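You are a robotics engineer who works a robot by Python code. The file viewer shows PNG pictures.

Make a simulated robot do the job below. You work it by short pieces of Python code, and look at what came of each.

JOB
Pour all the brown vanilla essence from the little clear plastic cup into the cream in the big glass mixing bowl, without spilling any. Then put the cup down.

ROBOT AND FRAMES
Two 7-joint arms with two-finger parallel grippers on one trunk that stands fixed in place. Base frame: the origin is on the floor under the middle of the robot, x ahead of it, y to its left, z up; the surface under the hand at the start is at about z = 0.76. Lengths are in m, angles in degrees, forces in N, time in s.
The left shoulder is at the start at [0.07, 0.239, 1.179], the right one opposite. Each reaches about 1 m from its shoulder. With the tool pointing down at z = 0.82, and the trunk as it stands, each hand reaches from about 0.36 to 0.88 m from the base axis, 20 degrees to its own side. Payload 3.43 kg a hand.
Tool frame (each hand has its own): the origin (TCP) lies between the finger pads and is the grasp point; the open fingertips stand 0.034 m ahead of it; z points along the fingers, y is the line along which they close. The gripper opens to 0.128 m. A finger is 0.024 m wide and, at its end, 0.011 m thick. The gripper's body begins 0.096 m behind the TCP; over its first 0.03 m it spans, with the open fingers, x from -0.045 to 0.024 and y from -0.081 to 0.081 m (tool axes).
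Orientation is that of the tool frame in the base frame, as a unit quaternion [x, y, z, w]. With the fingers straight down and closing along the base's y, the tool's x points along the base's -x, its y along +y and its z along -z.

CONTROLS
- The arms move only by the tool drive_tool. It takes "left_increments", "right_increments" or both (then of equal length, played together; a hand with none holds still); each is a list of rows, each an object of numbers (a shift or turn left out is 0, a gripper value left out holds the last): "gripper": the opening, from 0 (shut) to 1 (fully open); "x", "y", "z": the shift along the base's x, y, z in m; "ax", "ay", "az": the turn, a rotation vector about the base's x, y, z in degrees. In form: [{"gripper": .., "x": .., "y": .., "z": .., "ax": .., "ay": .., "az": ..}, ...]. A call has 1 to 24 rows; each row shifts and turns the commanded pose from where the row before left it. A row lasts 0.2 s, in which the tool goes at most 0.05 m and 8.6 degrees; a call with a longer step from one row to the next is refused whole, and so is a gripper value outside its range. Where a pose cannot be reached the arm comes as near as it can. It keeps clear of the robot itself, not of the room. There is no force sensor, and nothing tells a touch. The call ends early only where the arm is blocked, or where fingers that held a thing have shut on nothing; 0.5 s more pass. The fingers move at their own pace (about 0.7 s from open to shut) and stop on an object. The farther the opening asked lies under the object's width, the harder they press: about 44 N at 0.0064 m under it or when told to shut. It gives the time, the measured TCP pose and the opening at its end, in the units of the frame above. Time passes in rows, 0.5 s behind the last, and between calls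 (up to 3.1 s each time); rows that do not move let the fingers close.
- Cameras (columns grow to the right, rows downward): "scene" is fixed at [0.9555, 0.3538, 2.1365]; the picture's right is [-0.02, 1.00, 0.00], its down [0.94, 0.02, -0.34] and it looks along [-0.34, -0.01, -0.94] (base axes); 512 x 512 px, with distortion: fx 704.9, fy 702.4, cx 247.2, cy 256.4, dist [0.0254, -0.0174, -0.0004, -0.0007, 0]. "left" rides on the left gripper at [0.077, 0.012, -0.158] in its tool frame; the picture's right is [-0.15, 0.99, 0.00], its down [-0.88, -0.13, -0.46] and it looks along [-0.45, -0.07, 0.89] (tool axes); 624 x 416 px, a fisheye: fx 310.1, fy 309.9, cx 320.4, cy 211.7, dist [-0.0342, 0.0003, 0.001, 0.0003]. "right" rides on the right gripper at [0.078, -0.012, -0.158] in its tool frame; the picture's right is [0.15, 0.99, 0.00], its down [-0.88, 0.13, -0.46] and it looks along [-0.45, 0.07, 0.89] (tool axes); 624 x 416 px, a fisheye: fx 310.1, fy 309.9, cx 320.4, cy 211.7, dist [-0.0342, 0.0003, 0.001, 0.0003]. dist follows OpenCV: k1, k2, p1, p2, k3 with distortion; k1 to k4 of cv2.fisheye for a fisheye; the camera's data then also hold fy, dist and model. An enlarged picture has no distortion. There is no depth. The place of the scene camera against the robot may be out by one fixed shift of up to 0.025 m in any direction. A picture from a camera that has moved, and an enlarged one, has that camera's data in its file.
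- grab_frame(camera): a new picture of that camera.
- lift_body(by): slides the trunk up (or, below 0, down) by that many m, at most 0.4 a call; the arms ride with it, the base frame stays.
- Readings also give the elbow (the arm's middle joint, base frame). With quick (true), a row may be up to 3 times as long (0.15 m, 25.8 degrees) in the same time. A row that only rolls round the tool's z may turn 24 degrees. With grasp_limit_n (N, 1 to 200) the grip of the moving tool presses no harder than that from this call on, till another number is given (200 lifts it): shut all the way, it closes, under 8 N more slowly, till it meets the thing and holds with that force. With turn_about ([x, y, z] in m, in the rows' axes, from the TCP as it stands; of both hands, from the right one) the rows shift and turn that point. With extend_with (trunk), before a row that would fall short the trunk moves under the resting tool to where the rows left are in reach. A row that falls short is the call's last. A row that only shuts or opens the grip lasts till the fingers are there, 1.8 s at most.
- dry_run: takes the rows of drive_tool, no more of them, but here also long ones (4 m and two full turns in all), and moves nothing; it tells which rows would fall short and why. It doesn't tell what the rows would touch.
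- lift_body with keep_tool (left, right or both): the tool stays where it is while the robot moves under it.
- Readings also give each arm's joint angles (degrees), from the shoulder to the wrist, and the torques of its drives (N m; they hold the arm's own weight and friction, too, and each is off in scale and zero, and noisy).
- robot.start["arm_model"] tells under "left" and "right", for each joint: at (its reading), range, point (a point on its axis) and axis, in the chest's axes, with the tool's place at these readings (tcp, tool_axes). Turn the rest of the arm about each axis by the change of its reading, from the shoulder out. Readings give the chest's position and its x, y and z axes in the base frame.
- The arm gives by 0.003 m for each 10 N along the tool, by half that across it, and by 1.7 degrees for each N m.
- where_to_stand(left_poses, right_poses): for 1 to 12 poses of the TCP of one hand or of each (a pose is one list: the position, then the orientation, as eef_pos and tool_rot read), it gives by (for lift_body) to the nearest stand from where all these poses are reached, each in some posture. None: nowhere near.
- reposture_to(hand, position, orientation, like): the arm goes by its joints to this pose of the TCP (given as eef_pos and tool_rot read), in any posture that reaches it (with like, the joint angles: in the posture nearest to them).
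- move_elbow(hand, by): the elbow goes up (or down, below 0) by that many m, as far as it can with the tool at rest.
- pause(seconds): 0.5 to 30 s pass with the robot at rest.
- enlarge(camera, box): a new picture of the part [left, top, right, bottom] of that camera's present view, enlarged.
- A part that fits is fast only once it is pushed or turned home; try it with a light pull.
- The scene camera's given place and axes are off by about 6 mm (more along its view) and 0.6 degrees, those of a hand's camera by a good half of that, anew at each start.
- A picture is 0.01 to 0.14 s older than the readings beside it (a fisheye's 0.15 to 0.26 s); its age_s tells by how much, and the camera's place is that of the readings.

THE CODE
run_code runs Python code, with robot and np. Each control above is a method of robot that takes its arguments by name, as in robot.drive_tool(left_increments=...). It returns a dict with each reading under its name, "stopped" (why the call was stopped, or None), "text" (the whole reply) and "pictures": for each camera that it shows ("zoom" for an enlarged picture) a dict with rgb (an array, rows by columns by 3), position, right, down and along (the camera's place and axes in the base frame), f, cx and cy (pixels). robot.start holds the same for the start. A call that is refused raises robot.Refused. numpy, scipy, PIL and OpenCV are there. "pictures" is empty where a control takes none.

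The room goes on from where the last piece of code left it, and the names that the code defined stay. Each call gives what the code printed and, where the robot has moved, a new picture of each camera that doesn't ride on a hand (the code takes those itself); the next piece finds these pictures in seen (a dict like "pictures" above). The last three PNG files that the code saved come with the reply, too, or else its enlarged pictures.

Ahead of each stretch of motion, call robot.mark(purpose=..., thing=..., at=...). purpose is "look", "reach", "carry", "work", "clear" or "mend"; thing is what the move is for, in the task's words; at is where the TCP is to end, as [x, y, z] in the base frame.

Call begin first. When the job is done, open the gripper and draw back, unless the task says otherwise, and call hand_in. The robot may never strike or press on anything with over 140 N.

Request:
begin()

```text
The code runs in /workdir/runs/start0.
clock: 0.0
left_eef_pos: [0.4812, 0.5304, 1.1683]
left_tool_rot: [-0.001, 1.0, 0.0, 0.001]
left_grip_width: 0.1278
left_joint angles: [-11.9, 120.5, 18.9, 99.7, 120.0, -89.5, 18.0]
left_joint torques: [17.89, 17.51, 6.11, -6.97, 0.09, -0.1, -0.14]
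left_elbow: [0.145, 0.6025, 1.3942]
right_eef_pos: [0.599, 0.0791, 1.1647]
right_tool_rot: [0.001, 1.0, -0.001, -0.002]
right_grip_width: 0.1281
right_joint angles: [102.6, 1.5, -72.3, 73.9, -82.4, 110.4, -104.3]
right_joint torques: [38.19, 1.23, 4.57, -0.34, 0.09, -0.04, -0.11]
right_elbow: [0.4884, -0.2196, 1.2821]
trunk travel left (down, up): [-0.659, 0.281]
chest position: [0.0049, 0.0027, 1.1783]
chest axes: [[1.0, 0.0004, -0.0037], [-0.0004, 1.0, -0.0022], [0.0037, 0.0022, 1.0]]
at 0 s; pictures: scene
```

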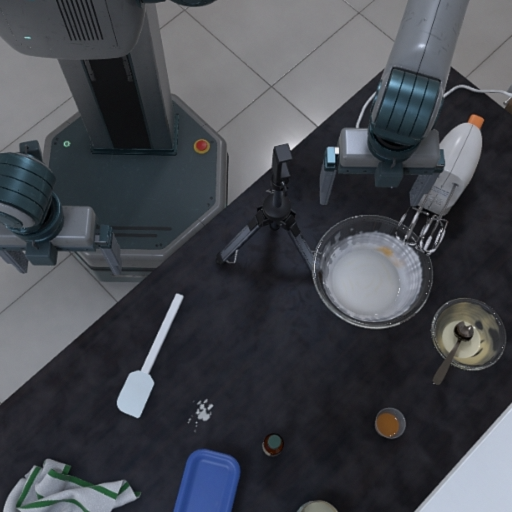

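```python
from PIL import Image
import cv2
print(robot.start.keys())
print(robot.start['arm_model'])
p=robot.start['pictures']['scene']
print({k:v for k,v in p.items() if k!='rgb'})
def save(pic,name):
    Image.fromarray(pic['rgb']).save(name)
Image.fromarray(p['rgb']).resize((1024,1024),Image.LANCZOS).save('s.png')
l0=robot.grab_frame(camera='left')['pictures']['left']; save(l0,'l.png')
r0=robot.grab_frame(camera='right')['pictures']['right']; save(r0,'r.png')
print({k:v for k,v in l0.items() if k!='rgb'})
print({k:v for k,v in r0.items() if k!='rgb'})
```

```text
dict_keys(['stopped', 'text', 'clock', 'left_eef_pos', 'left_tool_rot', 'left_grip_width', 'left_joint angles', 'left_joint torques', 'left_elbow', 'right_eef_pos', 'right_tool_rot', 'right_grip_width', 'right_joint angles', 'right_joint torques', 'right_elbow', 'trunk travel left (down, up)', 'chest position', 'chest axes', 'pictures', 'arm_model'])
{'left': {'at': [-11.92, 120.48, 18.94, 99.68, 120.02, -89.5, 17.96], 'range': [[-66.0, 170.0], [-23.0, 147.0], [-147.0, 147.0], [2.0, 144.0], [-164.0, 164.0], [-115.0, 115.0], [-172.0, 172.0]], 'point': [[0.0656, 0.1607, 0.001], [0.0656, 0.2369, 0.0011], [0.0789, 0.3475, 0.0652], [0.1418, 0.6002, 0.2174], [0.253, 0.5939, 0.2335], [0.4709, 0.5236, 0.2327], [0.4712, 0.5238, 0.1777]], 'axis': [[0.0, -1.0, -0.0022], [0.9792, 0.0005, -0.203], [-0.103, -0.8607, -0.4985], [0.1523, 0.4816, -0.863], [-0.9517, 0.3071, 0.0034], [-0.3071, -0.9516, -0.0056], [-0.0068, -0.0037, 1.0]], 'slides': [False, False, False, False, False, False, False], 'tcp': [0.4725, 0.5245, -0.0033], 'tool_axes': [[-1.0, -0.0012, -0.0068], [-0.0012, 1.0, 0.0037], [0.0068, 0.0037, -1.0]]}, 'right': {'at': [102.61, 1.54, -72.3, 73.91, -82.42, 110.44, -104.32], 'range': [[-66.0, 170.0], [-23.0, 147.0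], [-147.0, 147.0], [2.0, 144.0], [-164.0, 164.0], [-115.0, 115.0], [-172.0, 172.0]], 'point': [[0.0656, -0.1659, 0.0002], [0.0656, -0.242, 0.0001], [0.1909, -0.2455, 0.0286], [0.4818, -0.2226, 0.105], [0.5375, -0.1344, 0.1473], [0.5899, 0.0731, 0.2283], [0.5903, 0.0733, 0.1733]], 'axis': [[0.0, -1.0, -0.0022], [0.2219, 0.0021, -0.9751], [0.9747, -0.0273, 0.2217], [-0.2193, -0.3059, 0.9264], [0.2292, 0.9068, 0.3537], [-0.969, 0.247, -0.0055], [0.0065, 0.0033, -1.0]], 'slides': [False, False, False, False, False, False, False], 'tcp': [0.5915, 0.0739, -0.0077], 'tool_axes': [[-1.0, -0.0003, -0.0065], [-0.0003, 1.0, 0.0033], [0.0065, 0.0033, -1.0]]}}
{'position': array([0.9555, 0.3538, 2.1365]), 'right': array([-0.022 ,  0.9998,  0.    ]), 'down': array([ 0.9409,  0.0207, -0.338 ]), 'along': array([-0.3379, -0.0074, -0.9412]), 'f': 704.9, 'cx': 247.2, 'cy': 256.4, 'fy': 702.4, 'dist': array([ 0.0254, -0.0174, -0.0004, -0.0007,  0.    ]), 'model': 'radial', 'age_s': 0.129}
{'position': array([0.4031, 0.542 , 1.3269]), 'right': array([ 0.1449,  0.9895, -0.0015]), 'down': array([ 0.8812, -0.1284,  0.4549]), 'along': array([ 0.4499, -0.0672, -0.8905]), 'f': 310.1, 'cx': 320.4, 'cy': 211.7, 'fy': 309.9, 'dist': array([-0.0342,  0.0003,  0.001 ,  0.0003]), 'model': 'fisheye', 'age_s': 0.177}
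{'position': array([0.5237, 0.0685, 1.3239]), 'right': array([-0.1476,  0.989 , -0.0022]), 'down': array([0.8804, 0.1323, 0.4554]), 'along': array([ 0.4508,  0.0653, -0.8903]), 'f': 310.1, 'cx': 320.4, 'cy': 211.7, 'fy': 309.9, 'dist': array([-0.0342,  0.0003,  0.001 ,  0.0003]), 'model': 'fisheye', 'age_s': 0.167}
at 0 s; pictures: s.png, l.png, r.png
```

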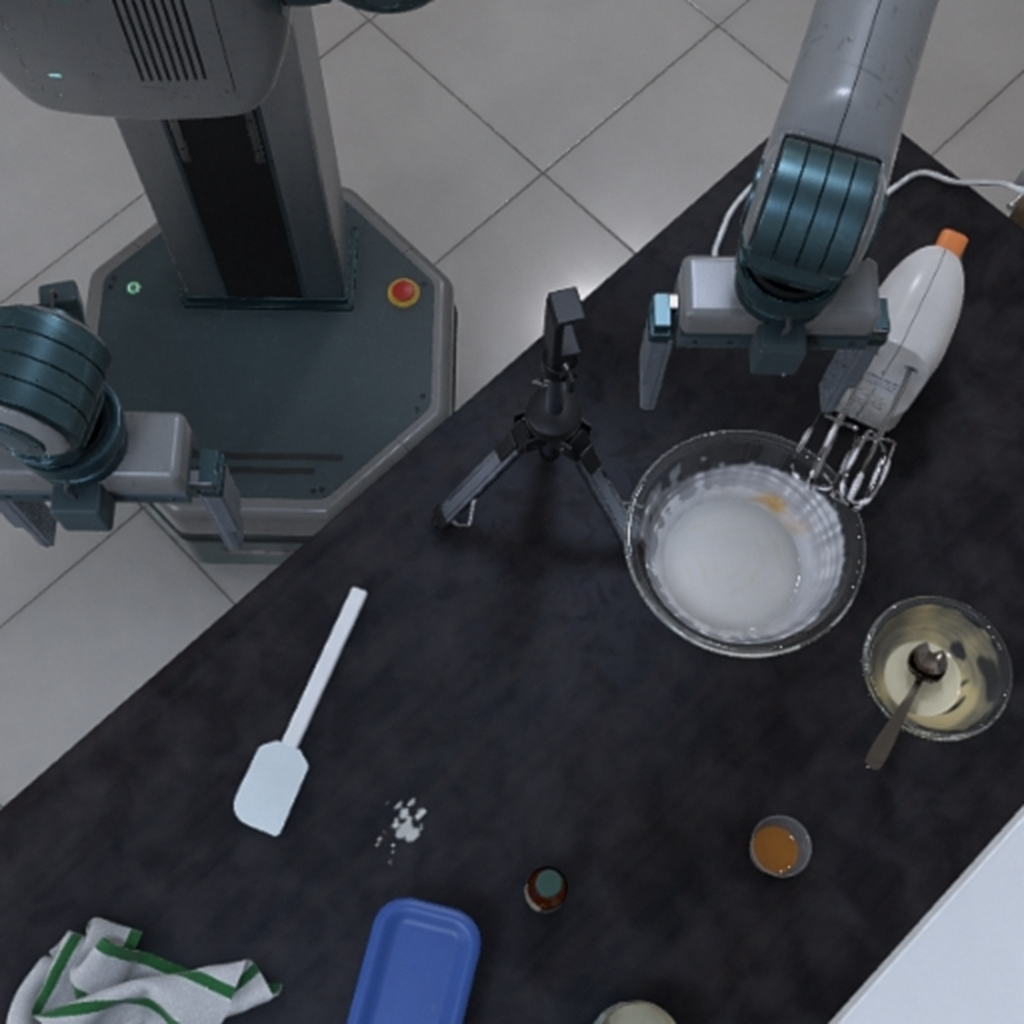

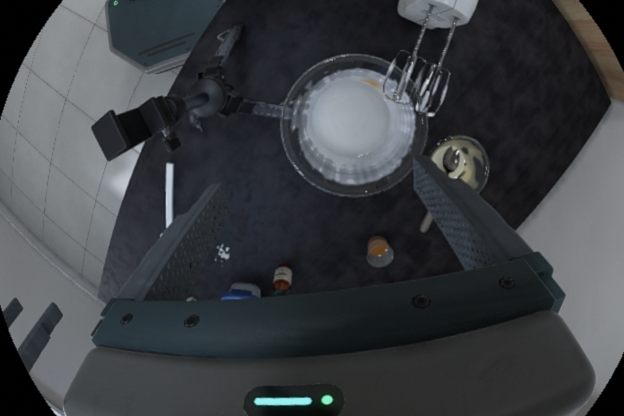

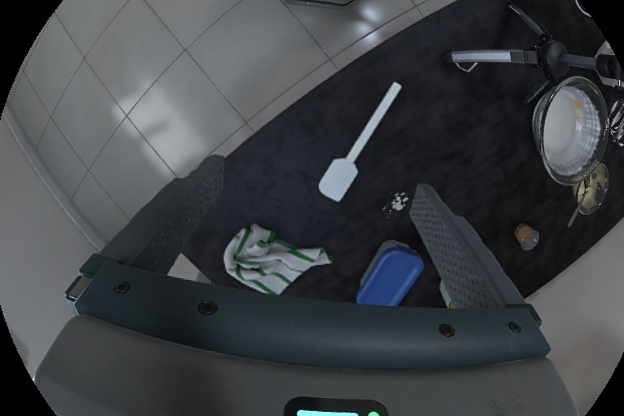

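```python
zs=robot.enlarge(camera='scene',box=[360,393,420,453])['pictures']['zoom']
zl=robot.enlarge(camera='left',box=[350,221,410,281])['pictures']['zoom']
zr=robot.enlarge(camera='right',box=[497,207,557,267])['pictures']['zoom']
for n,z in (('zs',zs),('zl',zl),('zr',zr)):
    print(z['rgb'].shape,{k:v for k,v in z.items() if k!='rgb'}); save(z,n+'.png')
```

```text
(512, 512, 3) {'position': array([0.9555, 0.3538, 2.1365]), 'right': array([-0.022 ,  0.9998,  0.    ]), 'down': array([ 0.9409,  0.0207, -0.338 ]), 'along': array([-0.3379, -0.0074, -0.9412]), 'f': 6003.2, 'cx': -958.4, 'cy': -1165.4, 'age_s': 0.129}
(624, 624, 3) {'position': array([0.4031, 0.542 , 1.3269]), 'right': array([ 0.1449,  0.9895, -0.0015]), 'down': array([ 0.8812, -0.1284,  0.4549]), 'along': array([ 0.4499, -0.0672, -0.8905]), 'f': 2327.8, 'cx': -153.1, 'cy': 2.9, 'age_s': 0.177}
(624, 624, 3) {'position': array([0.5237, 0.0685, 1.3239]), 'right': array([-0.1476,  0.989 , -0.0022]), 'down': array([0.8804, 0.1323, 0.4554]), 'along': array([ 0.4508,  0.0653, -0.8903]), 'f': 1761.2, 'cx': -1144.3, 'cy': 122.2, 'age_s': 0.167}
at 0 s; pictures: zs.png, zl.png, zr.png
```

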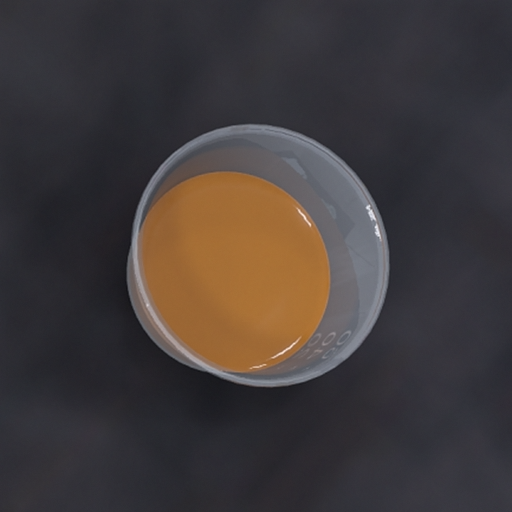

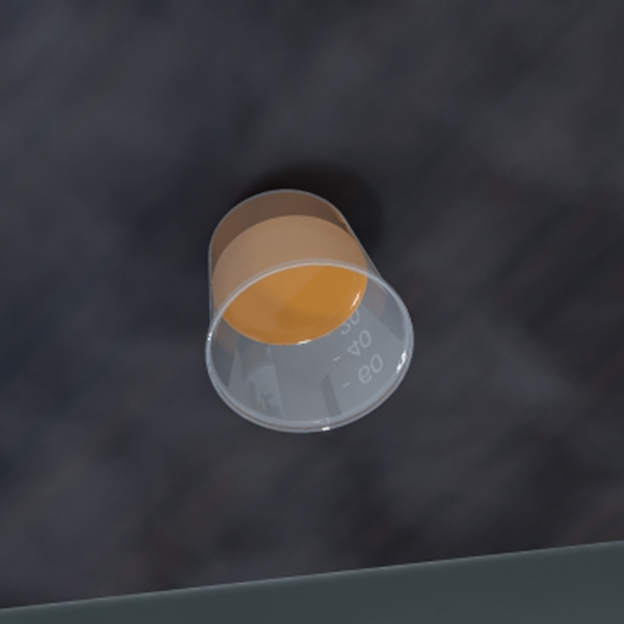

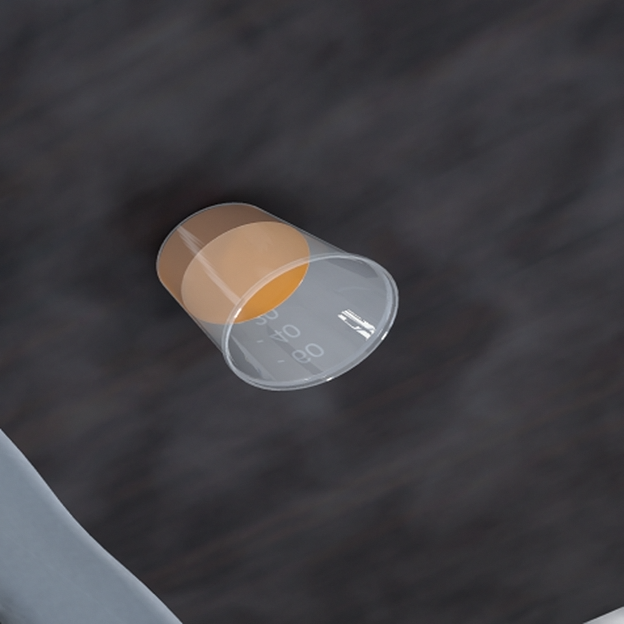

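```python
bs=robot.enlarge(camera='scene',box=[300,195,450,345])['pictures']['zoom']
bl=robot.enlarge(camera='left',box=[270,35,450,215])['pictures']['zoom']
br=robot.enlarge(camera='right',box=[500,65,624,195])['pictures']['zoom']
for n,z in (('bs',bs),('bl',bl),('br',br)):
    print(z['rgb'].shape,{k:v for k,v in z.items() if k!='rgb'}); save(z,n+'.png')
```

```text
(512, 512, 3) {'position': array([0.9555, 0.3538, 2.1365]), 'right': array([-0.022 ,  0.9998,  0.    ]), 'down': array([ 0.9409,  0.0207, -0.338 ]), 'along': array([-0.3379, -0.0074, -0.9412]), 'f': 2398.0, 'cx': -178.3, 'cy': 209.5, 'age_s': 0.129}
(624, 624, 3) {'position': array([0.4031, 0.542 , 1.3269]), 'right': array([ 0.1449,  0.9895, -0.0015]), 'down': array([ 0.8812, -0.1284,  0.4549]), 'along': array([ 0.4499, -0.0672, -0.8905]), 'f': 869.1, 'cx': 168.4, 'cy': 614.1, 'age_s': 0.177}
(624, 624, 3) {'position': array([0.5237, 0.0685, 1.3239]), 'right': array([-0.1476,  0.989 , -0.0022]), 'down': array([0.8804, 0.1323, 0.4554]), 'along': array([ 0.4508,  0.0653, -0.8903]), 'f': 299.6, 'cx': -18.6, 'cy': 642.3, 'age_s': 0.167}
at 0 s; pictures: bs.png, bl.png, br.png
```

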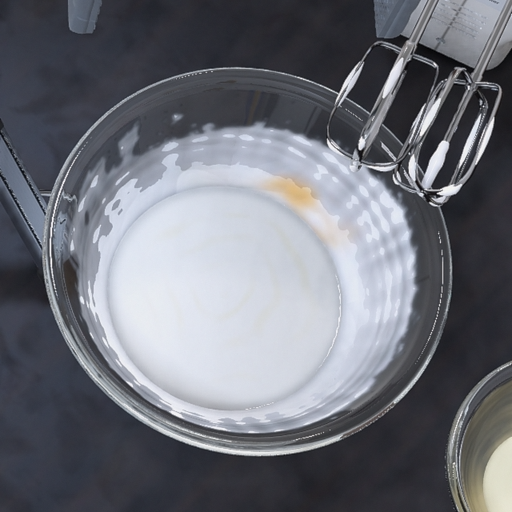

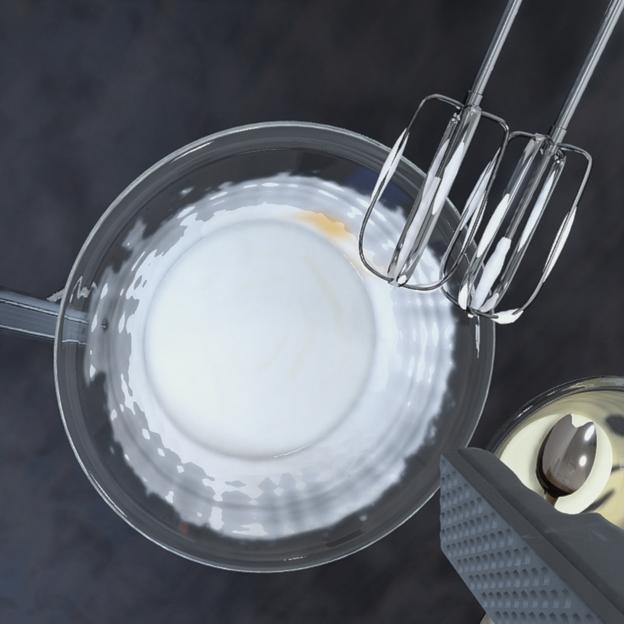

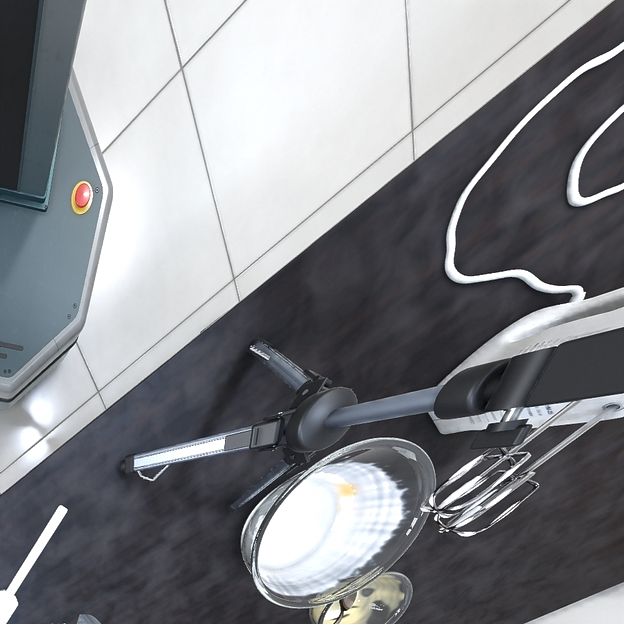

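```python
from scipy.optimize import least_squares
from scipy.spatial.transform import Rotation as R
def ray(p,u,v):
    f=p['f']; fy=p.get('fy',f)
    if 'dist' in p and p['dist'] is not None:
        K=np.array([[f,0,p['cx']],[0,fy,p['cy']],[0,0,1.]])
        pt=np.array([[[u,v]]],float)
        if p['model']=='fisheye': x,y=cv2.fisheye.undistortPoints(pt,K,np.array(p['dist'],float))[0,0]
        else: x,y=cv2.undistortPoints(pt,K,np.array(p['dist'],float))[0,0]
    else:
        x=(u-p['cx'])/f; y=(v-p['cy'])/fy
    d=x*np.array(p['right'])+y*np.array(p['down'])+np.array(p['along'])
    return np.array(p['position']),d/np.linalg.norm(d)
def proj(p,P):
    P=np.atleast_2d(P)-p['position']
    C=np.stack([P@p['right'],P@p['down'],P@p['along']],1)
    f=p['f']; fy=p.get('fy',f)
    K=np.array([[f,0,p['cx']],[0,fy,p['cy']],[0,0,1.]])
    if 'dist' in p and p['dist'] is not None:
        if p['model']=='fisheye': return cv2.fisheye.projectPoints(C[:,None,:],np.zeros(3),np.zeros(3),K,np.array(p['dist'],float))[0][:,0]
        return cv2.projectPoints(C[:,None,:],np.zeros(3),np.zeros(3),K,np.array(p['dist'],float))[0][:,0]
    return np.stack([f*C[:,0]/C[:,2]+p['cx'],fy*C[:,1]/C[:,2]+p['cy']],1)
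def onz(p,u,v,z):
    o,d=ray(p,u,v); return o+d*(z-o[2])/d[2]
def tri(*obs):
    A=np.zeros((3,3));b=np.zeros(3);rs=[]
    for p,u,v in obs:
        o,d=ray(p,u,v);M=np.eye(3)-np.outer(d,d);A+=M;b+=M@o;rs.append((o,M))
    X=np.linalg.solve(A,b)
    return X.round(4),[round(float(np.linalg.norm(M@(X-o))),4) for o,M in rs]
np.set_printoptions(suppress=True,precision=4,linewidth=160)
def circ(p,pts,z):
    Q=np.array([onz(p,u,v,z)[:2] for u,v in pts])
    r=least_squares(lambda a:np.linalg.norm(Q-a[:2],axis=1)-a[2],[*Q.mean(0),0.03])
    return r.x, np.abs(r.fun).max().round(4)
rim_s=[(250,124),(390,255),(263,387),(131,255),(165,160),(350,162),(352,352),(165,343)]
rim_l=[(310,259),(414,340),(308,433),(206,352),(240,285),(385,282),(385,402),(235,408)]
rim_r=[(340,254),(399,298),(285,391),(221,345),(265,282),(370,355)]
liq_s=[(228,171),(331,272),(235,373),(139,240),(300,203),(305,341),(165,194)]
liq_l=[(290,215),(368,275),(290,345),(213,285),(240,232),(345,323),(240,332)]
liq_r=[(265,222),(310,255),(228,325),(180,290),(210,243),(285,303)]
print('rim',tri((zs,260,256),(zl,310,346),(zr,310,322)),tri((zl,310,346),(zr,310,322)))
print('liq',tri((zs,230,272),(zl,290,280),(zr,245,273)),tri((zl,290,280),(zr,245,273)))
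for z in (0.80,0.81,0.82,0.83):
    print(z,circ(zs,rim_s,z),circ(zl,rim_l,z),circ(zr,rim_r,z))
for z in (0.76,0.77,0.78,0.79):
    print(z,circ(zs,liq_s,z),circ(zl,liq_l,z),circ(zr,liq_r,z))
base_l=[(210,245),(230,210),(285,189),(330,203),(348,222)]
base_r=[(157,262),(170,233),(200,210),(235,203),(262,209)]
for z in (0.75,0.76,0.77):
    print(z,circ(zl,base_l,z),circ(zr,base_r,z))
brim_s=[(235,67),(452,265),(255,456),(43,250),(100,118),(110,398),(395,402)]
brim_l=[(285,121),(495,340),(272,573),(54,345),(130,185),(120,510),(400,530)]
brim_r=[(385,437),(436,478),(300,608),(252,560),(290,485),(400,555)]
for z in (0.84,0.86,0.87,0.88,0.90):
    print(z,circ(bs,brim_s,z),circ(bl,brim_l,z),circ(br,brim_r,z))
cr_s=[(220,185),(341,298),(228,410),(107,295)]
cr_l=[(262,220),(377,340),(260,459),(145,340)]
for z in (0.77,0.78,0.79,0.80,0.82):
    print(z,circ(bs,cr_s,z),circ(bl,cr_l,z))
s0=robot.start['pictures']['scene']
print('beater1',tri((bs,358,167),(bl,398,286)))
print('beater2',tri((bs,425,197),(bl,475,316)))
print('beater1top',tri((bs,409,47),(bl,473,100)))
print('tripod top',tri((s0,283,152),(l0,110,135)))
print('bottle top',tri((s0,274,441),(l0,280,291)))
print('spatula tip',tri((s0,179,295),(l0,169,164),(r0,397,84)))
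print('spoon tip',tri((s0,436,383),(l0,424,231),(r0,570,226)))
print('small bowl',tri((s0,468,334),(l0,458,167),(r0,592,189)))
```

```text
rim (array([0.7928, 0.6165, 0.8033]), [0.0066, 0.0046, 0.0073]) (array([0.7825, 0.6111, 0.8148]), [0.0009, 0.0009])
liq (array([0.7927, 0.6162, 0.7712]), [0.0066, 0.0044, 0.0073]) (array([0.7826, 0.611 , 0.7831]), [0.0008, 0.0008])
0.8 (array([0.7986, 0.6161, 0.0283]), np.float64(0.0006)) (array([0.7929, 0.6128, 0.0287]), np.float64(0.0007)) (array([0.792 , 0.6282, 0.0291]), np.float64(0.0006))
0.81 (array([0.7998, 0.6142, 0.0281]), np.float64(0.0006)) (array([0.7855, 0.6115, 0.0282]), np.float64(0.0007)) (array([0.7869, 0.6175, 0.0286]), np.float64(0.0006))
0.82 (array([0.801 , 0.6122, 0.0279]), np.float64(0.0006)) (array([0.7781, 0.6101, 0.0276]), np.float64(0.0007)) (array([0.7818, 0.6069, 0.028 ]), np.float64(0.0006))
0.83 (array([0.8021, 0.6102, 0.0277]), np.float64(0.0006)) (array([0.7707, 0.6088, 0.0271]), np.float64(0.0007)) (array([0.7767, 0.5962, 0.0275]), np.float64(0.0006))
0.76 (array([0.7977, 0.6177, 0.022 ]), np.float64(0.0004)) (array([0.7979, 0.6138, 0.0227]), np.float64(0.0004)) (array([0.7953, 0.6353, 0.0229]), np.float64(0.0003))
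0.77 (array([0.7988, 0.6158, 0.0218]), np.float64(0.0004)) (array([0.7909, 0.6126, 0.0223]), np.float64(0.0004)) (array([0.7905, 0.6253, 0.0225]), np.float64(0.0003))
0.78 (array([0.8   , 0.6138, 0.0216]), np.float64(0.0004)) (array([0.784 , 0.6113, 0.0219]), np.float64(0.0004)) (array([0.7857, 0.6152, 0.0221]), np.float64(0.0003))
0.79 (array([0.8011, 0.6119, 0.0215]), np.float64(0.0004)) (array([0.777 , 0.61  , 0.0215]), np.float64(0.0004)) (array([0.7808, 0.6052, 0.0217]), np.float64(0.0003))
0.75 (array([0.7938, 0.6129, 0.0211]), np.float64(0.0002)) (array([0.7916, 0.6287, 0.0211]), np.float64(0.0004))
0.76 (array([0.7871, 0.6117, 0.0207]), np.float64(0.0002)) (array([0.7869, 0.6189, 0.0207]), np.float64(0.0004))
0.77 (array([0.7803, 0.6105, 0.0204]), np.float64(0.0002)) (array([0.7823, 0.6092, 0.0203]), np.float64(0.0004))
0.84 (array([0.5127, 0.5866, 0.1166]), np.float64(0.0006)) (array([0.5098, 0.5851, 0.1207]), np.float64(0.0021)) (array([0.5019, 0.6137, 0.1214]), np.float64(0.0013))
0.86 (array([0.5195, 0.583 , 0.1148]), np.float64(0.0006)) (array([0.5054, 0.5833, 0.1158]), np.float64(0.002)) (array([0.5028, 0.5912, 0.1164]), np.float64(0.0012))
0.87 (array([0.5229, 0.5812, 0.1139]), np.float64(0.0006)) (array([0.5032, 0.5824, 0.1133]), np.float64(0.002)) (array([0.5033, 0.5799, 0.1139]), np.float64(0.0012))
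0.88 (array([0.5263, 0.5794, 0.113 ]), np.float64(0.0006)) (array([0.501 , 0.5815, 0.1108]), np.float64(0.002)) (array([0.5037, 0.5687, 0.1114]), np.float64(0.0012))
0.9 (array([0.5332, 0.5758, 0.1112]), np.float64(0.0006)) (array([0.4966, 0.5798, 0.1059]), np.float64(0.0019)) (array([0.5046, 0.5461, 0.1064]), np.float64(0.0011))
0.77 (array([0.5143, 0.5846, 0.0702]), np.float64(0.0003)) (array([0.508 , 0.5838, 0.0719]), np.float64(0.0))
0.78 (array([0.5175, 0.583 , 0.0697]), np.float64(0.0003)) (array([0.5062, 0.583 , 0.0706]), np.float64(0.0))
0.79 (array([0.5208, 0.5813, 0.0692]), np.float64(0.0003)) (array([0.5043, 0.5823, 0.0694]), np.float64(0.0))
0.8 (array([0.524 , 0.5796, 0.0687]), np.float64(0.0003)) (array([0.5024, 0.5815, 0.0681]), np.float64(0.0))
0.82 (array([0.5305, 0.5762, 0.0676]), np.float64(0.0003)) (array([0.4986, 0.58  , 0.0655]), np.float64(0.0))
beater1 (array([0.4696, 0.6456, 0.8725]), [0.0001, 0.0001])
beater2 (array([0.4885, 0.6814, 0.8772]), [0.0005, 0.0005])
beater1top (array([0.3952, 0.6798, 0.8731]), [0.0012, 0.0012])
tripod top (array([0.4173, 0.3954, 1.1466]), [0.0065, 0.0065])
bottle top (array([0.8368, 0.3946, 0.8252]), [0.0054, 0.0054])
spatula tip (array([0.5366, 0.2052, 0.7569]), [0.0101, 0.0063, 0.0074])
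spoon tip (array([0.7216, 0.6977, 0.8401]), [0.0084, 0.0038, 0.0086])
small bowl (array([0.6186, 0.7784, 0.8018]), [0.0091, 0.0069, 0.0072])
at 0 s; pictures: none, as the robot has not moved
```

```python
ts=robot.enlarge(camera='scene',box=[210,135,345,270])['pictures']['zoom']
tl=robot.enlarge(camera='left',box=[80,50,250,175])['pictures']['zoom']
ms=robot.enlarge(camera='scene',box=[362,105,512,255])['pictures']['zoom']
for n,z in (('ts',ts),('tl',tl),('ms',ms)):
    print(z['rgb'].shape,{k:v for k,v in z.items() if k!='rgb'}); save(z,n+'.png')
```

```text
(512, 512, 3) {'position': array([0.9555, 0.3538, 2.1365]), 'right': array([-0.022 ,  0.9998,  0.    ]), 'down': array([ 0.9409,  0.0207, -0.338 ]), 'along': array([-0.3379, -0.0074, -0.9412]), 'f': 2665.2, 'cx': 141.3, 'cy': 460.2, 'age_s': 0.129}
(624, 624, 3) {'position': array([0.4031, 0.542 , 1.3269]), 'right': array([ 0.1449,  0.9895, -0.0015]), 'down': array([ 0.8812, -0.1284,  0.4549]), 'along': array([ 0.4499, -0.0672, -0.8905]), 'f': 648.7, 'cx': 774.8, 'cy': 612.1, 'age_s': 0.177}
(512, 512, 3) {'position': array([0.9555, 0.3538, 2.1365]), 'right': array([-0.022 ,  0.9998,  0.    ]), 'down': array([ 0.9409,  0.0207, -0.338 ]), 'along': array([-0.3379, -0.0074, -0.9412]), 'f': 2400.6, 'cx': -389.1, 'cy': 516.5, 'age_s': 0.129}
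at 0 s; pictures: ts.png, tl.png, ms.png
```

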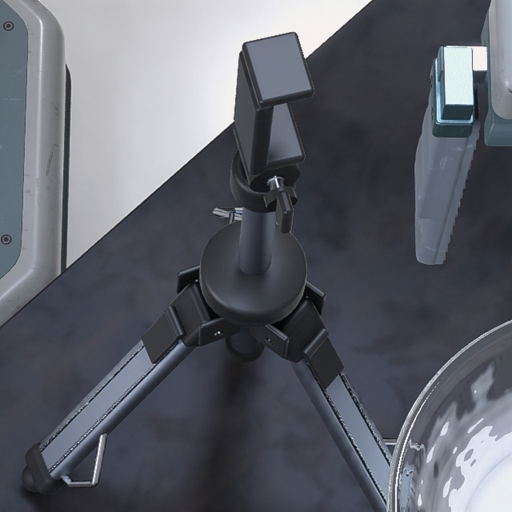

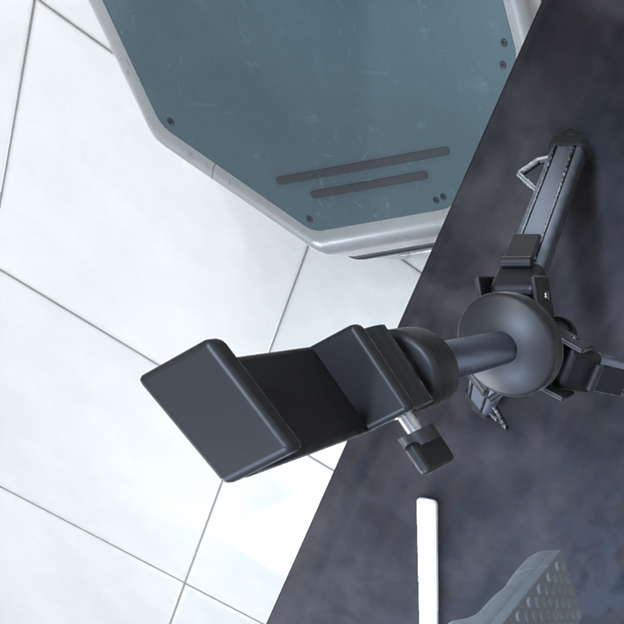

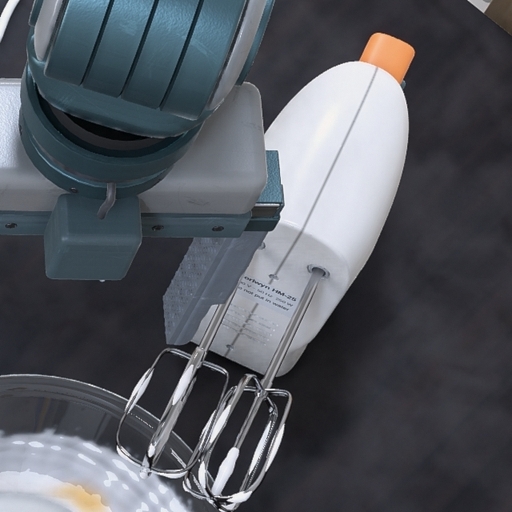

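```python
# scene shift from hand-camera points
ref=[(zs,260,256,[0.7825,0.6111,0.8148]),(bs,247.5,262,[0.5035,0.5825,0.868])]
X,_=tri((l0,169,164),(r0,397,84)); print('spat',X,_); ref.append((s0,179,295,X))
def res(s):
    out=[]
    for p,u,v,X in ref:
        o,d=ray(p,u,v); out+=list(np.cross(np.array(X)-o-s,d))
    return out+[0.2*s[2]]
sh=least_squares(res,np.zeros(3)); print(sh.x,sh.fun)
SH=sh.x
def S(p): q=dict(p); q['position']=p['position']+SH; return q
for a,b in (((243,43),(142,377)),((296,32),(218,340)),((313,90),(298,445)),((256,102),(224,480))):
    print('clamp',tri((S(ts),*a),(tl,*b)))
print('knob',tri((S(ts),286,210),(tl,430,450)))
print('hub',tri((S(ts),255,265),(tl,503,347),(br,335,419)))
print('beater1',tri((S(bs),358,167),(bl,398,286)))
print('beater2',tri((S(bs),425,197),(bl,475,316)))
print('beater1top',tri((S(bs),409,47),(bl,473,100)))
print('beater1 hand',tri((br,432,510),(bl,398,286)),tri((br,447,532),(bl,475,316)))
print('bottle top',tri((S(s0),274,441),(l0,280,291)))
print('spoon tip',tri((S(s0),436,383),(l0,424,231),(r0,570,226)))
print('small bowl',tri((S(s0),468,334),(l0,458,167),(r0,592,189)))
for u,v in ((415,511),(511,402)): print('wall edge',onz(S(s0),u,v,0.765),onz(S(s0),u,v,1.3),onz(S(s0),u,v,1.5))
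for u,v in ((520,227),(560,185),(600,125)): print('wall l',onz(l0,u,v,0.765))
print(robot.dry_run(left_increments=[{'x':0.25,'y':0.05,'z':-0.2}])['text'])
zz=robot.enlarge(camera='scene',box=[382,382,512,512])['pictures']['zoom']; save(zz,'a.png')
zz=robot.enlarge(camera='left',box=[440,60,624,330])['pictures']['zoom']; save(zz,'b.png')
zz=robot.enlarge(camera='scene',box=[0,130,150,280])['pictures']['zoom']; save(zz,'c.png')
```

```text
spat [0.5305 0.2067 0.769 ] [0.0001, 0.0001]
[-0.0196 -0.0009  0.0028] [ 0.0017  0.0016  0.0001 -0.0009 -0.0018 -0.     -0.0007  0.0001  0.0002  0.0006]
clamp (array([0.4005, 0.3837, 1.1587]), [0.0011, 0.0011])
clamp (array([0.395 , 0.4059, 1.1581]), [0.0015, 0.0015])
clamp (array([0.4216, 0.4131, 1.1581]), [0.0015, 0.0015])
clamp (array([0.4275, 0.3895, 1.1582]), [0.0013, 0.0013])
knob (array([0.4399, 0.4054, 1.0832]), [0.0004, 0.0004])
hub (array([0.4134, 0.3972, 0.9657]), [0.0012, 0.0008, 0.0007])
beater1 (array([0.4639, 0.6366, 0.9114]), [0.0003, 0.0003])
beater2 (array([0.4815, 0.6709, 0.9137]), [0.0003, 0.0003])
beater1top (array([0.3959, 0.6662, 0.9211]), [0.0002, 0.0002])
beater1 hand (array([0.4636, 0.6376, 0.9074]), [0.0009, 0.0009]) (array([0.4829, 0.6716, 0.9115]), [0.001, 0.001])
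bottle top (array([0.8199, 0.3967, 0.8434]), [0.0017, 0.0017])
spoon tip (array([0.7117, 0.6914, 0.8519]), [0.0002, 0.001, 0.0008])
small bowl (array([0.6107, 0.7707, 0.8147]), [0.0018, 0.0045, 0.0055])
wall edge [0.9318 0.6597 0.765 ] [0.9334 0.5403 1.3   ] [0.934  0.4956 1.5   ]
wall edge [0.7298 0.8557 0.765 ] [0.81 0.66 1.3 ] [0.84   0.5868 1.5   ]
wall l [0.8011 0.9858 0.765 ]
wall l [0.6992 1.1068 0.765 ]
wall l [0.5417 1.2531 0.765 ]
left hand would fall short: row 1 (row 1: joint 1, 2 at its end (1 is at the shoulder); short by 0.007 m and 0.0 degrees; another posture of the arm reaches the last pose; with extend_with the robot looks for a place from which the rows are in reach)
at 0 s; pictures: scene, a.png, b.png, c.png
```

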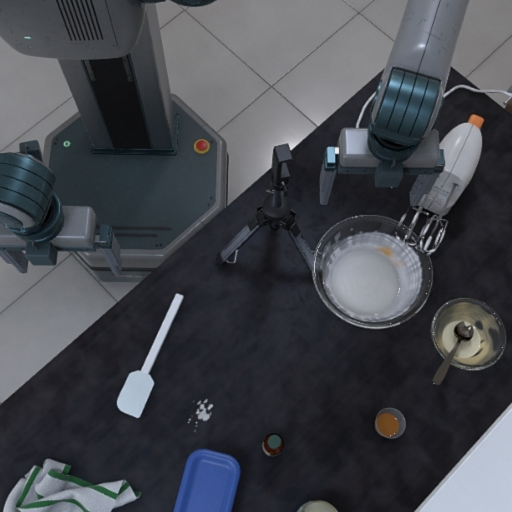

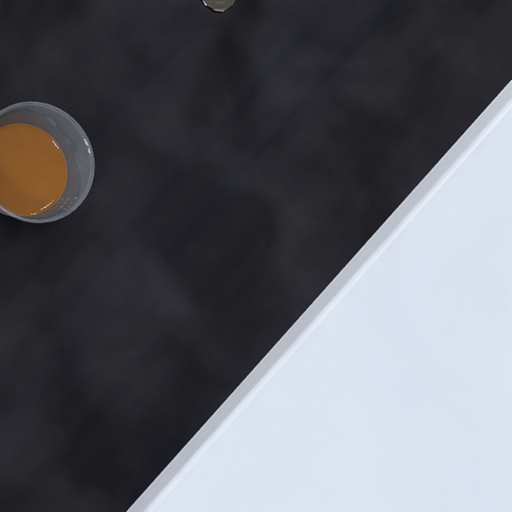

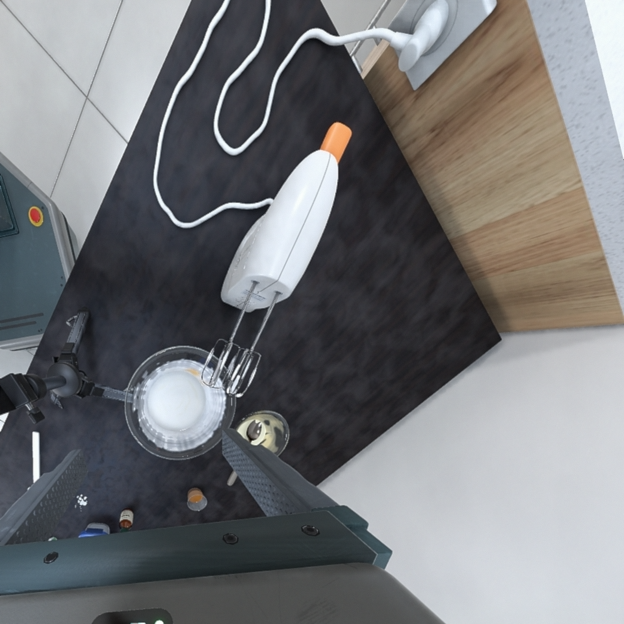

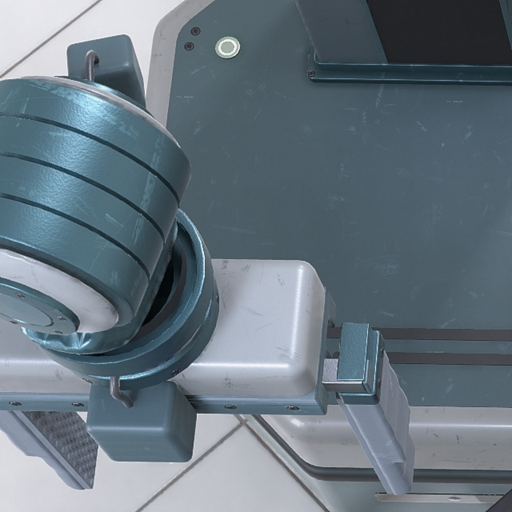

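```python
AM=robot.start['arm_model']['left']
q0=np.array(AM['at']); RNG=np.array(AM['range']); PT=np.array(AM['point']); AX=np.array(AM['axis']); AX/=np.linalg.norm(AX,axis=1)[:,None]
CH0=np.array(robot.start['chest position']); CA=np.array(robot.start['chest axes']).T
TA=R.from_matrix(np.array(AM['tool_axes']).T).as_matrix()
def rod(a,t):
    K=np.array([[0,-a[2],a[1]],[a[2],0,-a[0]],[-a[1],a[0],0]]); return np.eye(3)+np.sin(t)*K+(1-np.cos(t))*K@K
def fk(q,dz=0):
    Rm=CA.copy(); t=CH0+[0,0,dz]; pts=[];axs=[]
    for i in range(7):
        pts.append(Rm@PT[i]+t); axs.append(Rm@AX[i])
        Ri=rod(AX[i],np.radians(q[i]-q0[i]))
        t=t+Rm@(PT[i]-Ri@PT[i]); Rm=Rm@Ri
    return Rm@np.array(AM['tcp'])+t,Rm@TA,np.array(pts),np.array(axs)
print(fk(q0)[:3])
def ikstep(q,P,Rt,dz,it=30,lim=True):
    q=q.copy()
    for k in range(it):
        p,Rm,pts,axs=fk(q,dz)
        e=np.r_[P-p,0.3*R.from_matrix(Rt@Rm.T).as_rotvec()]
        if np.linalg.norm(e)<1e-5: break
        J=np.vstack([np.cross(axs,p-pts).T,0.3*axs.T])
        free=np.ones(7,bool)
        for _ in range(3):
            Jf=J*free
            dq=np.degrees(Jf.T@np.linalg.solve(Jf@Jf.T+1e-4*np.eye(6),e))
            bad=((q<=RNG[:,0]+1e-6)&(dq<0))|((q>=RNG[:,1]-1e-6)&(dq>0))
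            if not lim or not bad.any(): break
            free&=~bad
        dq*=min(1,10/np.abs(dq).max())
        q=q+dq
        if lim: q=np.clip(q,RNG[:,0],RNG[:,1])
    return q,np.linalg.norm(e)
def toolR(psi,th,camup):
    # heading psi, pitch th below horizontal
    z=np.array([np.cos(np.radians(th)),0,-np.sin(np.radians(th))]); y=np.array([0,-1. if camup else 1.,0]); x=np.cross(y,z)
    return R.from_euler('z',psi,degrees=True).as_matrix()@np.stack([x,y,z],1)
def seg(a,b,r,n=12): return np.c_[np.linspace(a,b,n),np.full(n,r)]
th_=np.linspace(0,2*np.pi,72,endpoint=False)
def ring(c,r,z,rr): return np.c_[c[0]+r*np.cos(th_),c[1]+r*np.sin(th_),np.full(72,z),np.full(72,rr)]
BOWL=np.array([0.5035,0.5815])
OB={'tripod':np.vstack([seg([0.413,0.397,0.9],[0.411,0.398,1.145],0.02,20),[[0.413,0.397,0.95,0.035],[0.44,0.405,1.083,0.012]],seg([0.425,0.415,0.94],[0.49,0.49,0.77],0.012),seg([0.425,0.37,0.94],[0.47,0.29,0.77],0.012),seg([0.39,0.4,0.94],[0.29,0.41,0.77],0.012)]),
 'beaters':np.vstack([seg([0.458,0.639,0.911],[0.396,0.666,0.921],0.024),seg([0.476,0.674,0.913],[0.413,0.70,0.922],0.024)]),
 'mixer':np.vstack([seg([0.32,0.725,0.93],[0.22,0.775,0.94],0.045),seg([0.3,0.735,0.83],[0.22,0.775,0.83],0.045)]),
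 'bowl':np.vstack([ring(BOWL,0.111,0.866,0.004),ring(BOWL,0.1,0.835,0.004),ring(BOWL,0.085,0.805,0.004)]),
 'small':np.vstack([ring([0.611,0.771],0.066,0.83,0.004),seg([0.712,0.691,0.852],[0.62,0.76,0.79],0.008)]),
 'bottle':seg([0.82,0.397,0.78],[0.82,0.397,0.835],0.02,4)}
def dcap(a,b,r,O):
    d=b-a; t=np.clip((O[:,:3]-a)@d/(d@d+1e-12),0,1); return (np.linalg.norm(O[:,:3]-a-t[:,None]*d,axis=1)-O[:,3]-r).min()
def boxes(w):
    return {'body':([-0.024,-max(0.068,w/2+0.017),-0.15],[0.024,max(0.068,w/2+0.017),-0.096]),'box':([-0.047,-0.018,-0.15],[0,0.018,-0.096]),'cam':([0.03,-0.008,-0.195],[0.102,0.032,-0.145]),
     'f1':([-0.012,w/2,-0.096],[0.012,w/2+0.015,0.034]),'f2':([-0.012,-w/2-0.015,-0.096],[0.012,-w/2,0.034])}
def clear_tool(P,Rm,w):
    out={}
    for on,O in OB.items():
        L=(O[:,:3]-P)@Rm
        for bn,(lo,hi) in boxes(w).items():
            out[bn,on]=(np.linalg.norm(L-np.clip(L,lo,hi),axis=1)-O[:,3]).min()
        out['flange',on]=dcap(P-0.16*Rm[:,2],P-0.2*Rm[:,2],0.04,O)
        out['wrist',on]=dcap(P-0.236*Rm[:,2],P-0.237*Rm[:,2],0.055,O)
    return out
def clear_all(q,dz,w):
    P,Rm,pts,_=fk(q,dz); out=clear_tool(P,Rm,w)
    for on,O in OB.items():
        out['upper',on]=dcap(pts[1],pts[3],0.06,O)
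        out['fore',on]=min(dcap(pts[3],pts[4],0.05,O),dcap(pts[4],pts[5],0.045,O))
    return out
def worst(c,n=3): return [(k[0]+'-'+k[1],round(float(v),3)) for k,v in sorted(c.items(),key=lambda kv:kv[1])[:n]]
from scipy.spatial.transform import Slerp
def track(q,dz0,P1,R1,dz1,n=20,rv=None):
    P0,R0,_,_=fk(q,dz0)
    if rv is None: rv=R.from_matrix(R1@R0.T).as_rotvec()
    for s in np.linspace(0,1,n+1)[1:]:
        q,e=ikstep(q,P0+(P1-P0)*s,R.from_rotvec(rv*s).as_matrix()@R0,dz0+(dz1-dz0)*s)
    return q,e
CUP=np.array([0.7825,0.611,0.795])
for dz in (-0.2,-0.27,-0.33):
  for psi in (10,25,40,50):
    for th in (40,45):
        q,e=track(q0,0,CUP,toolR(psi,th,False),dz)
        q2=q.copy(); q2[6]+=180 if q[6]<0 else -180
        print(dz,psi,th,q.round(0),round(e,4),fk(q,dz)[2][3].round(3),worst(clear_all(q,dz,0.09)),'| up',worst(clear_all(q2,dz,0.09),2))
```

```text
(array([0.4772, 0.5274, 1.1721]), array([[-1.    , -0.0016,  0.0031],
       [-0.0016,  1.    ,  0.0015],
       [-0.0031,  0.0015, -1.    ]]), array([[0.0704, 0.1634, 1.1787],
       [0.0704, 0.2396, 1.1786],
       [0.0839, 0.3504, 1.2424],
       [0.1473, 0.6034, 1.3939],
       [0.2585, 0.5972, 1.4096],
       [0.4765, 0.527 , 1.4081],
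       [0.4765, 0.5271, 1.3531]]))
-0.2 10 40 [-57. 125.  27.  79.  73. -18.  54.] 0.0 [0.3   0.584 1.094] [('cam-bowl', -0.004), ('flange-bowl', 0.011), ('body-small', 0.021)] | up [('flange-bowl', 0.011), ('body-small', 0.021)]
-0.2 10 45 [-57. 127.  27.  76.  92. -21.  37.] 0.0 [0.31  0.575 1.1  ] [('cam-bowl', -0.004), ('body-small', 0.02), ('f1-small', 0.023)] | up [('body-small', 0.02), ('f2-small', 0.023)]
-0.2 25 40 [-57. 129.  26.  82.  56. -31.  84.] 0.0 [0.322 0.564 1.106] [('cam-bowl', -0.004), ('flange-bowl', 0.02), ('body-bowl', 0.023)] | up [('flange-bowl', 0.02), ('body-bowl', 0.023)]
-0.2 25 45 [-56. 132.  22.  78.  73. -28.  72.] 0.0 [0.333 0.549 1.12 ] [('cam-bowl', -0.004), ('body-bowl', 0.034), ('flange-bowl', 0.034)] | up [('box-bowl', 0.031), ('body-bowl', 0.034)]
-0.2 40 40 [-58. 137.  22.  81.  59. -40. 100.] 0.0 [0.357 0.525 1.123] [('cam-bowl', 0.015), ('body-bowl', 0.022), ('wrist-bowl', 0.038)] | up [('body-bowl', 0.021), ('wrist-bowl', 0.038)]
-0.2 40 45 [-57. 139.  20.  77.  73. -37.  89.] 0.0 [0.363 0.515 1.132] [('cam-bowl', 0.013), ('body-bowl', 0.031), ('upper-tripod', 0.039)] | up [('body-bowl', 0.031), ('upper-tripod', 0.039)]
-0.2 50 40 [-59. 142.  20.  77.  66. -46. 106.] 0.0 [0.382 0.494 1.129] [('upper-tripod', 0.012), ('fore-tripod', 0.028), ('body-bowl', 0.031)] | up [('upper-tripod', 0.012), ('fore-tripod', 0.028)]
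-0.2 50 45 [-59. 143.  18.  74.  78. -43.  96.] 0.0 [0.384 0.488 1.134] [('upper-tripod', 0.007), ('fore-tripod', 0.023), ('body-bowl', 0.039)] | up [('upper-tripod', 0.007), ('fore-tripod', 0.023)]
-0.27 10 40 [-49. 125.  26.  79.  87. -23.  40.] 0.0 [0.284 0.582 1.055] [('cam-bowl', -0.004), ('flange-bowl', 0.011), ('body-small', 0.021)] | up [('flange-bowl', 0.011), ('body-small', 0.021)]
-0.27 10 45 [-50. 126.  28.  75.  99. -29.  29.] 0.0 [0.293 0.576 1.055] [('cam-bowl', -0.004), ('body-small', 0.02), ('f1-small', 0.023)] | up [('body-small', 0.02), ('f2-small', 0.023)]
-0.27 25 40 [-49. 131.  23.  82.  69. -32.  74.] 0.0 [0.307 0.556 1.077] [('cam-bowl', -0.004), ('flange-bowl', 0.02), ('body-bowl', 0.023)] | up [('flange-bowl', 0.02), ('body-bowl', 0.023)]
-0.27 25 45 [-49. 133.  22.  78.  84. -32.  61.] 0.0 [0.315 0.546 1.083] [('cam-bowl', -0.004), ('body-bowl', 0.034), ('flange-bowl', 0.034)] | up [('box-bowl', 0.031), ('body-bowl', 0.034)]
-0.27 40 40 [-50. 138.  20.  80.  69. -41.  91.] 0.0 [0.34  0.518 1.094] [('cam-bowl', 0.015), ('body-bowl', 0.022), ('wrist-bowl', 0.038)] | up [('body-bowl', 0.021), ('wrist-bowl', 0.038)]
-0.27 40 45 [-50. 139.  19.  77.  82. -40.  80.] 0.0 [0.345 0.511 1.097] [('cam-bowl', 0.013), ('body-bowl', 0.031), ('f1-small', 0.046)] | up [('body-bowl', 0.031), ('f2-small', 0.046)]
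-0.27 50 40 [-52. 143.  18.  77.  74. -47.  97.] 0.0 [0.365 0.488 1.099] [('upper-tripod', 0.019), ('fore-tripod', 0.024), ('body-bowl', 0.031)] | up [('upper-tripod', 0.019), ('fore-tripod', 0.024)]
-0.27 50 45 [-52. 144.  18.  74.  85. -46.  88.] 0.0 [0.367 0.485 1.1  ] [('upper-tripod', 0.016), ('fore-tripod', 0.022), ('body-bowl', 0.039)] | up [('upper-tripod', 0.016), ('fore-tripod', 0.022)]
-0.33 10 40 [-44. 125.  28.  77.  95. -29.  31.] 0.0 [0.273 0.58  1.015] [('cam-bowl', -0.004), ('flange-bowl', 0.011), ('fore-beaters', 0.017)] | up [('flange-bowl', 0.011), ('fore-beaters', 0.017)]
-0.33 10 45 [-46. 127.  30.  73. 104. -35.  23.] 0.0 [0.284 0.573 1.016] [('cam-bowl', -0.004), ('body-small', 0.02), ('f1-small', 0.023)] | up [('body-small', 0.02), ('f2-small', 0.023)]
-0.33 25 40 [-43. 132.  22.  80.  79. -34.  64.] 0.0 [0.295 0.549 1.044] [('cam-bowl', -0.004), ('flange-bowl', 0.02), ('body-bowl', 0.023)] | up [('flange-bowl', 0.02), ('body-bowl', 0.023)]
-0.33 25 45 [-44. 133.  23.  76.  92. -37.  52.] 0.0 [0.303 0.543 1.045] [('cam-bowl', -0.004), ('body-bowl', 0.034), ('flange-bowl', 0.034)] | up [('box-bowl', 0.031), ('body-bowl', 0.034)]
-0.33 40 40 [-45. 139.  19.  79.  77. -43.  82.] 0.0 [0.326 0.511 1.062] [('cam-bowl', 0.015), ('body-bowl', 0.022), ('wrist-bowl', 0.038)] | up [('body-bowl', 0.021), ('wrist-bowl', 0.038)]
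-0.33 40 45 [-46. 140.  20.  74.  89. -44.  72.] 0.0 [0.331 0.506 1.062] [('cam-bowl', 0.013), ('body-bowl', 0.031), ('f1-small', 0.046)] | up [('body-bowl', 0.031), ('f2-small', 0.046)]
-0.33 50 40 [-47. 144.  17.  76.  81. -48.  90.] 0.0 [0.35  0.482 1.067] [('fore-tripod', 0.02), ('upper-tripod', 0.024), ('body-bowl', 0.031)] | up [('fore-tripod', 0.02), ('upper-tripod', 0.024)]
-0.33 50 45 [-48. 145.  18.  71.  91. -49.  80.] 0.0 [0.353 0.48  1.065] [('fore-tripod', 0.02), ('upper-tripod', 0.021), ('body-bowl', 0.039)] | up [('fore-tripod', 0.02), ('upper-tripod', 0.021)]
at 0 s; pictures: none, as the robot has not moved
```

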